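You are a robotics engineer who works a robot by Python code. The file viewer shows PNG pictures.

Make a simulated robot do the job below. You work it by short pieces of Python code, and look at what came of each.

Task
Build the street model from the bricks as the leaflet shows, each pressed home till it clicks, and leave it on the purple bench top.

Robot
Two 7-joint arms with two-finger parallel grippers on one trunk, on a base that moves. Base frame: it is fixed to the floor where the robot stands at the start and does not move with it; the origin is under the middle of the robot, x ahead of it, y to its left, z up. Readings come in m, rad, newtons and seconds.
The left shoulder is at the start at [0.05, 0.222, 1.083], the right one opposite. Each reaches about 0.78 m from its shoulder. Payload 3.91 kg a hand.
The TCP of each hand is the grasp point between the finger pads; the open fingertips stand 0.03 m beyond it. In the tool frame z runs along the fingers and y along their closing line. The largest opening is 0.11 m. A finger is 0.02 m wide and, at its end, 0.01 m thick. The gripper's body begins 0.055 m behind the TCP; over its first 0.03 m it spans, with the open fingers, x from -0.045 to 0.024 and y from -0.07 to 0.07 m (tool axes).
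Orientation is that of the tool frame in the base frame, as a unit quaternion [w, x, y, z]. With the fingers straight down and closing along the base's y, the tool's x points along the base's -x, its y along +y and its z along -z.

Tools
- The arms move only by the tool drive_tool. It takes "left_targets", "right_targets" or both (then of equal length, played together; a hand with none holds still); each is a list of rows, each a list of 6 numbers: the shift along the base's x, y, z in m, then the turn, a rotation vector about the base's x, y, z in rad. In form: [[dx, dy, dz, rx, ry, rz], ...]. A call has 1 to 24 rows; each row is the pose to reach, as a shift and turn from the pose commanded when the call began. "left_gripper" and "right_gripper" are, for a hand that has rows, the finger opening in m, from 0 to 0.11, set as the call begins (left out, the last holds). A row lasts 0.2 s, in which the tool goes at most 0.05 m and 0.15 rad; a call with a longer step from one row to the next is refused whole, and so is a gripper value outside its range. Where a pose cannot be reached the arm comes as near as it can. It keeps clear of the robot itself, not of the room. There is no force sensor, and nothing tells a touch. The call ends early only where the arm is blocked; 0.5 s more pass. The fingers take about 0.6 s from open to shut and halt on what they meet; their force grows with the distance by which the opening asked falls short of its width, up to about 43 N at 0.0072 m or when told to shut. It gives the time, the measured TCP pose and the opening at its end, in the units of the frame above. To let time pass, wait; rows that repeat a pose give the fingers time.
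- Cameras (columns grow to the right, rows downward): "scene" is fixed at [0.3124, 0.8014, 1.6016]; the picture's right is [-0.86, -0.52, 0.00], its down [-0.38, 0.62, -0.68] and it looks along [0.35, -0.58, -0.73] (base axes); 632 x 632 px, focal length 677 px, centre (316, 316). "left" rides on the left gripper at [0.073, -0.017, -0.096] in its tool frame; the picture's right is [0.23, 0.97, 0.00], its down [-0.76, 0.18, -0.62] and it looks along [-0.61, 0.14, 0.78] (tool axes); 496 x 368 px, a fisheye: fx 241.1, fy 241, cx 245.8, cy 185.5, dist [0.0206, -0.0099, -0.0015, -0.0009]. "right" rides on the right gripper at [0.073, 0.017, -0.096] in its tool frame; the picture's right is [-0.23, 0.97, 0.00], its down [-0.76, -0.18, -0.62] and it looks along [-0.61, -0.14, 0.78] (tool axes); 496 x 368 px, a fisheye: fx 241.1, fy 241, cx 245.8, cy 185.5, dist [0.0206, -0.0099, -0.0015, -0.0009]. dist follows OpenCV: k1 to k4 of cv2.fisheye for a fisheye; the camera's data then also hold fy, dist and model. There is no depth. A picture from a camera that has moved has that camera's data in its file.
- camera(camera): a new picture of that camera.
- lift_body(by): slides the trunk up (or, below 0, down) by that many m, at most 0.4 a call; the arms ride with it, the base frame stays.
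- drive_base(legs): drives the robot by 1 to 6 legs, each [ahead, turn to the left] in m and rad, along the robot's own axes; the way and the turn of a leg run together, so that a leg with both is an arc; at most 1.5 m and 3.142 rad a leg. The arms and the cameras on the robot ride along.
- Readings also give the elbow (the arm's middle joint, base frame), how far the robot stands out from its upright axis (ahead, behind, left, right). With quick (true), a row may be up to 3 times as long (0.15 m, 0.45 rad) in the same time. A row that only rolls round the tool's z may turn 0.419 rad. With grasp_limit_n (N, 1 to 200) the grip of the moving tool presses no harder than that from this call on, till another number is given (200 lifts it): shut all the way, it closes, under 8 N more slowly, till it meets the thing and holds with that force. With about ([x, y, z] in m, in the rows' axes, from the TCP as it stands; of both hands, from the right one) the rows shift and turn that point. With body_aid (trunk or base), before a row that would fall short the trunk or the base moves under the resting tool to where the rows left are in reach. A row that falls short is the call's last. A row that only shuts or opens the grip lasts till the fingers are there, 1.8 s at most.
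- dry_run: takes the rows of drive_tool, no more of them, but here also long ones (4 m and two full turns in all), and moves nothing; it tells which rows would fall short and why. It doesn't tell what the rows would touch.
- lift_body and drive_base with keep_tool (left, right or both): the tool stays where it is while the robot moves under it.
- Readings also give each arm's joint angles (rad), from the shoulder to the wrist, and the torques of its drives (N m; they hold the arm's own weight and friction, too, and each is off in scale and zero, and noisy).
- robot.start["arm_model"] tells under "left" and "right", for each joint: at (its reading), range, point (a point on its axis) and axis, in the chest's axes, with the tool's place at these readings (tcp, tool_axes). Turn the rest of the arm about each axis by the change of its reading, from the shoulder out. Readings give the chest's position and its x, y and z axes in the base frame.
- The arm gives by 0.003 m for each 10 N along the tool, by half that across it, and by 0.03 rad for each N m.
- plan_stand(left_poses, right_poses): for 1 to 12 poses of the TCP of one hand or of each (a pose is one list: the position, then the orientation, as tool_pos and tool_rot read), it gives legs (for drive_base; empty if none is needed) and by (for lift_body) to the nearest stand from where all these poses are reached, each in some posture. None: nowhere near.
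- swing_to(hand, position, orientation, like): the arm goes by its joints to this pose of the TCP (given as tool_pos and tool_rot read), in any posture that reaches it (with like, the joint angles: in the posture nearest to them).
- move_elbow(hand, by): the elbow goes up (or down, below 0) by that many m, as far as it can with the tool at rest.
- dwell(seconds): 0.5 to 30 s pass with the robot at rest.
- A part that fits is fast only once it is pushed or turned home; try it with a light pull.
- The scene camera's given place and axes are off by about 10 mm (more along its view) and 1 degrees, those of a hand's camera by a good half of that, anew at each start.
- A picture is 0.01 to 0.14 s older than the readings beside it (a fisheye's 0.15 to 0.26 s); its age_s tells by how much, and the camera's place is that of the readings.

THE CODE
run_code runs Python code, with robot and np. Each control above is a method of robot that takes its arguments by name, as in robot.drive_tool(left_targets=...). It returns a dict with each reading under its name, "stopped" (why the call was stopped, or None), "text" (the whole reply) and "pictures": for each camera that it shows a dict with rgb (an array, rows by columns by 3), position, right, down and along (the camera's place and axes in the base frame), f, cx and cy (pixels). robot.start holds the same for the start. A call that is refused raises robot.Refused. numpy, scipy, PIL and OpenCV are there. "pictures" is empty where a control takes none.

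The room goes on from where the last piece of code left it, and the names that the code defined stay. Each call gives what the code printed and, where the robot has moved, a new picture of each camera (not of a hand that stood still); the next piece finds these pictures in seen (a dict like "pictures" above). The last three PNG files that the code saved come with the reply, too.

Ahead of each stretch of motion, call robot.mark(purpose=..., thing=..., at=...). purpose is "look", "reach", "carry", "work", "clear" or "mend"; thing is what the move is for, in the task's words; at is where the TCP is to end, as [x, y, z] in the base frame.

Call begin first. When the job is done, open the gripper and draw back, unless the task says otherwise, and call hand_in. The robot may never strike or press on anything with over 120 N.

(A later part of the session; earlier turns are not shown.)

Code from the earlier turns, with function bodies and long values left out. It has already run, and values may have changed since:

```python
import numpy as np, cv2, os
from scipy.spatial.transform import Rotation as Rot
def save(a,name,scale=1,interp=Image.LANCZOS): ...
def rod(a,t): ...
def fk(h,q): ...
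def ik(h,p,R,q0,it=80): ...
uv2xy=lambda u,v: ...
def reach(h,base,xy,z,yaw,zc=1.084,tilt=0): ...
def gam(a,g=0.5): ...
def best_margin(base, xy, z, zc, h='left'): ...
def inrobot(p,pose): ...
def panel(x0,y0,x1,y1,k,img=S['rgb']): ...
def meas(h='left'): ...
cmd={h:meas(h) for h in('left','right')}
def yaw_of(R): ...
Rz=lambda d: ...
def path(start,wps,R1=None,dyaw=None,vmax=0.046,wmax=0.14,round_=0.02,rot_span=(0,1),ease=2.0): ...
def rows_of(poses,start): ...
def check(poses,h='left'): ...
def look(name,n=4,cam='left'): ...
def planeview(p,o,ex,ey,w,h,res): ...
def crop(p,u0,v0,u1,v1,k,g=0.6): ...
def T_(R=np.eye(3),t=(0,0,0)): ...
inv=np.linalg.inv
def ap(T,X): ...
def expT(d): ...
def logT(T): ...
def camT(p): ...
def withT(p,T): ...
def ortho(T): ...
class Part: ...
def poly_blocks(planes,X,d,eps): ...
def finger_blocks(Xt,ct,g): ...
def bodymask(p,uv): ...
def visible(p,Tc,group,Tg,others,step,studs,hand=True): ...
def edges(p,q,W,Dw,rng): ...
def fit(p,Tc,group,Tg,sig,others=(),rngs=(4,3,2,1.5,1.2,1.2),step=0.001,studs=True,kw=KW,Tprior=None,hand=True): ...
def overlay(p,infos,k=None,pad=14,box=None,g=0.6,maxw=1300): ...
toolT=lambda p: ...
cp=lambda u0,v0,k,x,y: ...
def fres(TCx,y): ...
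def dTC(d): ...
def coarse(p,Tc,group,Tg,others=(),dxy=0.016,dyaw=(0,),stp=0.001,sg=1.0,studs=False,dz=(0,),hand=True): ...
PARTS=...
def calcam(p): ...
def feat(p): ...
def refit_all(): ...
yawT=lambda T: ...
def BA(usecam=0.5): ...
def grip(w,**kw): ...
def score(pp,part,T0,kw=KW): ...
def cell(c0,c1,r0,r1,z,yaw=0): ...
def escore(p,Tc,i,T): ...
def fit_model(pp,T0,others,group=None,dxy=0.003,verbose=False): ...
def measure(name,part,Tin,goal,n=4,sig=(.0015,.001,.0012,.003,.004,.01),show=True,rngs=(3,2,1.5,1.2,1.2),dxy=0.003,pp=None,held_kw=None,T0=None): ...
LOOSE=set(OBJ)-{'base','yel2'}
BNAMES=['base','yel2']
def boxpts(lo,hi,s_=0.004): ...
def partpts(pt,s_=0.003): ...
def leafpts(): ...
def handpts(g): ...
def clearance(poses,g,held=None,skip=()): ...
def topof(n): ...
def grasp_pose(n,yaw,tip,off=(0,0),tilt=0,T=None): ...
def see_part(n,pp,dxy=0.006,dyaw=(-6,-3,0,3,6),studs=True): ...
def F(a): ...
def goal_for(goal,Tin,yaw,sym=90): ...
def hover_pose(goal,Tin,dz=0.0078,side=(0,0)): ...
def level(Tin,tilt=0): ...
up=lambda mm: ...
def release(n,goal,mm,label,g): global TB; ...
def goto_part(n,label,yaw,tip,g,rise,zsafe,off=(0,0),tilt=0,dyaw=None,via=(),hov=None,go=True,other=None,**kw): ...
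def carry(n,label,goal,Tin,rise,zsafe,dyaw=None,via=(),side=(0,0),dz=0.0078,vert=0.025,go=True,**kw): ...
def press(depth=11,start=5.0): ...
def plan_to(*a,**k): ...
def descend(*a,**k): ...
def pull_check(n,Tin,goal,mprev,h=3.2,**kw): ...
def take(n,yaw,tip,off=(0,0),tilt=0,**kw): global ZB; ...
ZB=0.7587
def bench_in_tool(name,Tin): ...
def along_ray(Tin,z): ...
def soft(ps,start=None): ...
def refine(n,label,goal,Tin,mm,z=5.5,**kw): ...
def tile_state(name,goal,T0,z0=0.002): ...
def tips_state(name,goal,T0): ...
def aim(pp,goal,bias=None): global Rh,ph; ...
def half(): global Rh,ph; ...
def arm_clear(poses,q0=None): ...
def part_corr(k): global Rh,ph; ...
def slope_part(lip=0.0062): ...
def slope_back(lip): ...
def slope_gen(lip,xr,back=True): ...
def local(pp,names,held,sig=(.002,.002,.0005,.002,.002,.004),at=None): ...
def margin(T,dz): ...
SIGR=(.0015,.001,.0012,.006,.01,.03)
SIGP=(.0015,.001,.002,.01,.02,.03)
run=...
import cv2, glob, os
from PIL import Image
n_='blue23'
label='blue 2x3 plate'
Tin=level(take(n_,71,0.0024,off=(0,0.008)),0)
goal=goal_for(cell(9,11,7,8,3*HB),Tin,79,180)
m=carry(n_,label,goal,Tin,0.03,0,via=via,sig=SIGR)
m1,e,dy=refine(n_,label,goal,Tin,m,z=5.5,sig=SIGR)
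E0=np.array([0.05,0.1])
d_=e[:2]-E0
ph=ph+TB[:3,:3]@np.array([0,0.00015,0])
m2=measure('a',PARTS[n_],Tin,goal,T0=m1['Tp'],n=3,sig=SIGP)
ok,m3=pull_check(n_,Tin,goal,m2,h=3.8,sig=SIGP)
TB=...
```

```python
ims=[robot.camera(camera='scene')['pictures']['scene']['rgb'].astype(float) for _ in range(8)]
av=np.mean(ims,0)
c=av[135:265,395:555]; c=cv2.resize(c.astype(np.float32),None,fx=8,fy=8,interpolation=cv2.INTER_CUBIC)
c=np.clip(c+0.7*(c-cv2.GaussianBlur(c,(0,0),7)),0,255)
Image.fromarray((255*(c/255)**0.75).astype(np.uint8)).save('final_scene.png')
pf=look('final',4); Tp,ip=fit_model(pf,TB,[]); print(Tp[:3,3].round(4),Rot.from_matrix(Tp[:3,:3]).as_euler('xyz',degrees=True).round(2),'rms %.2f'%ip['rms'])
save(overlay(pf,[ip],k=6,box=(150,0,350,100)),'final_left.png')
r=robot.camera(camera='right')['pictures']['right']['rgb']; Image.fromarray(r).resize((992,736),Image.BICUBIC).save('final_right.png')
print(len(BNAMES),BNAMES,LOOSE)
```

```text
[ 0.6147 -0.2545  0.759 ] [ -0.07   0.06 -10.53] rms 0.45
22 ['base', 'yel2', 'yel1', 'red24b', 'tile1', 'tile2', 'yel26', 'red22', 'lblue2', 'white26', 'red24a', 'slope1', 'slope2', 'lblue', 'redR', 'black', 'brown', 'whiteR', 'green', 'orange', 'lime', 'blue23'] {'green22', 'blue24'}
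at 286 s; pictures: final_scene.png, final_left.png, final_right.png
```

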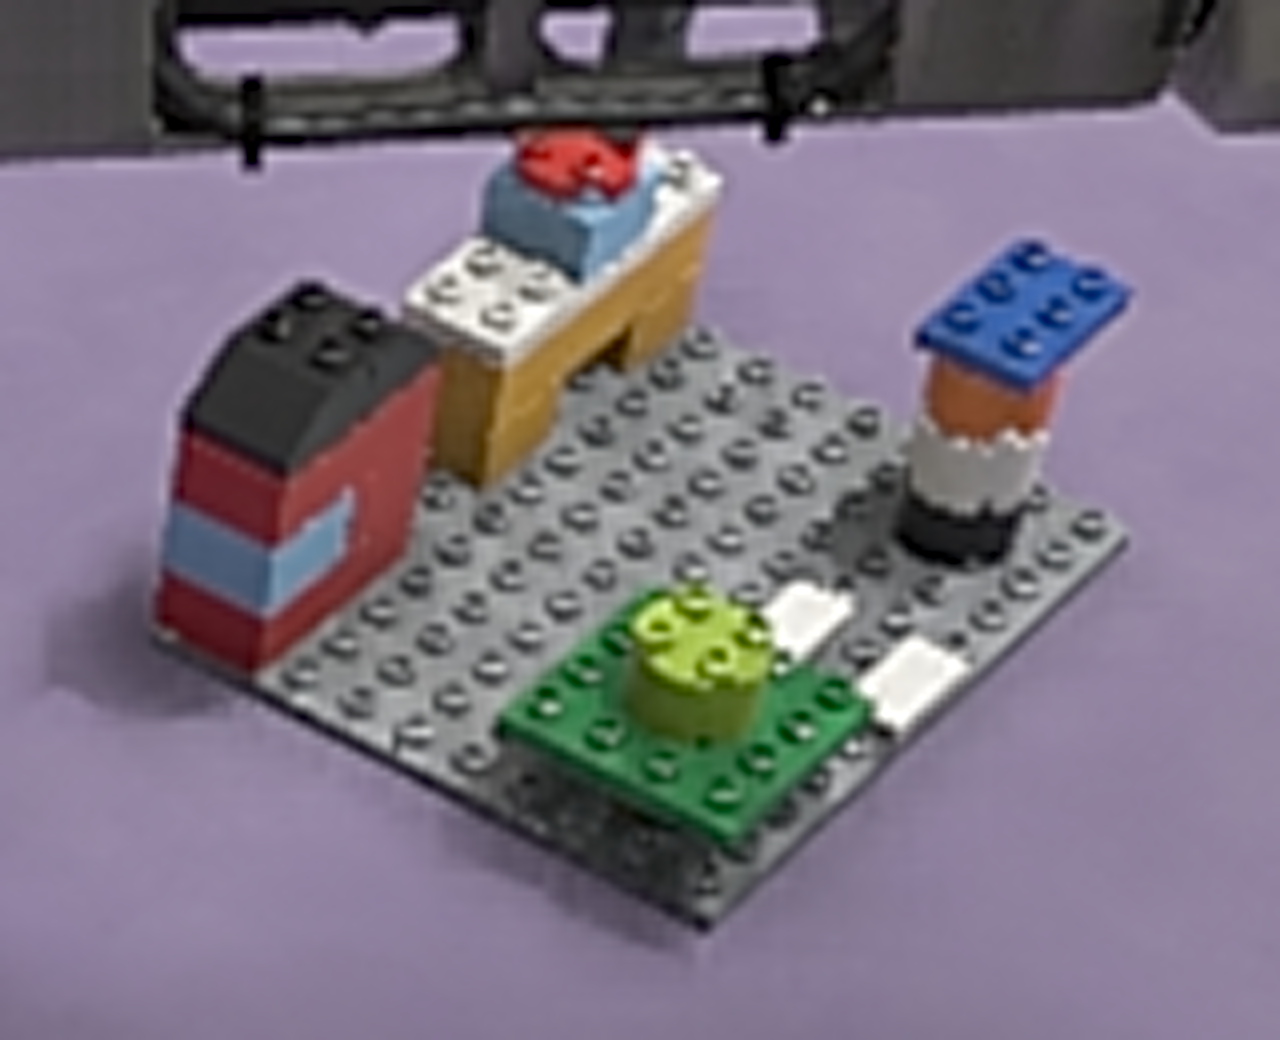

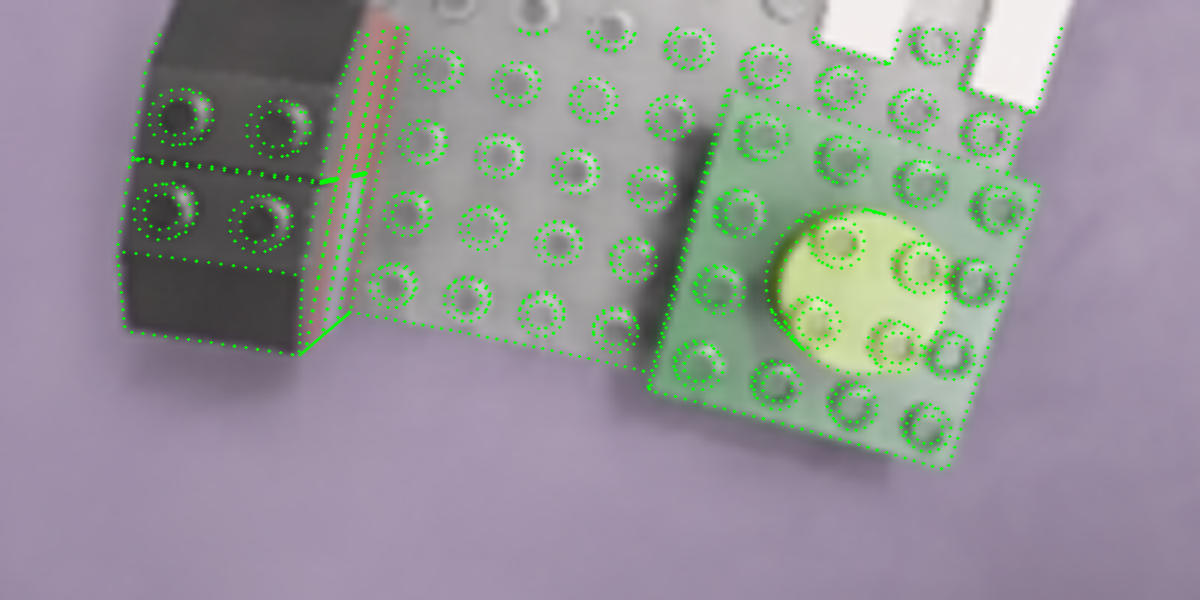

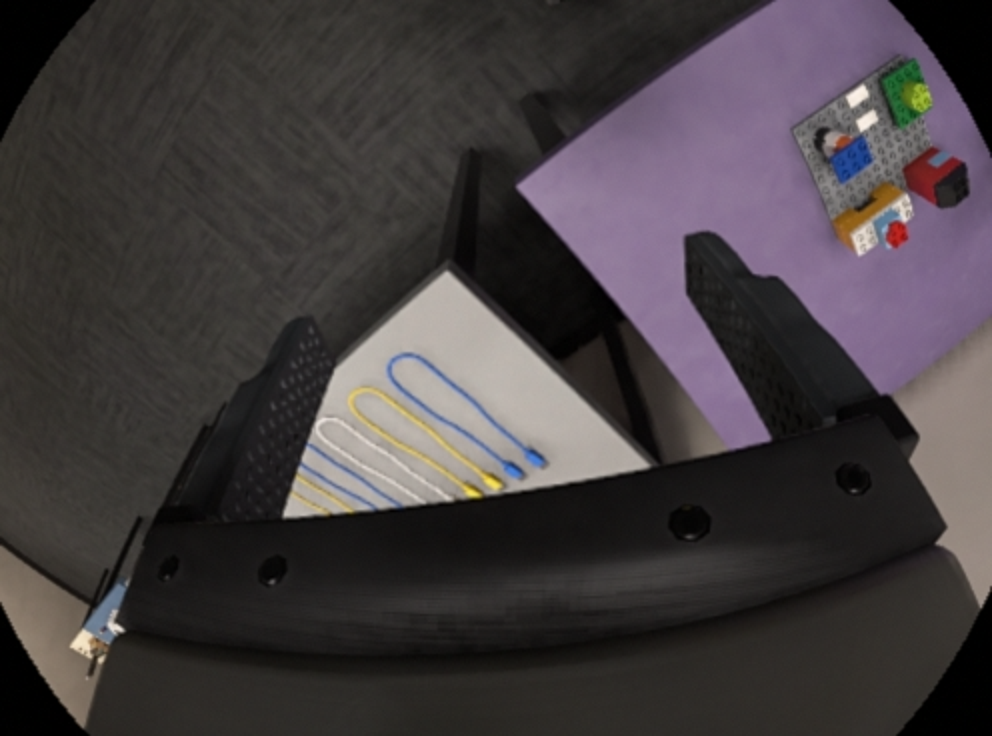

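Request:
hand_in()

```text
Handed in.
```

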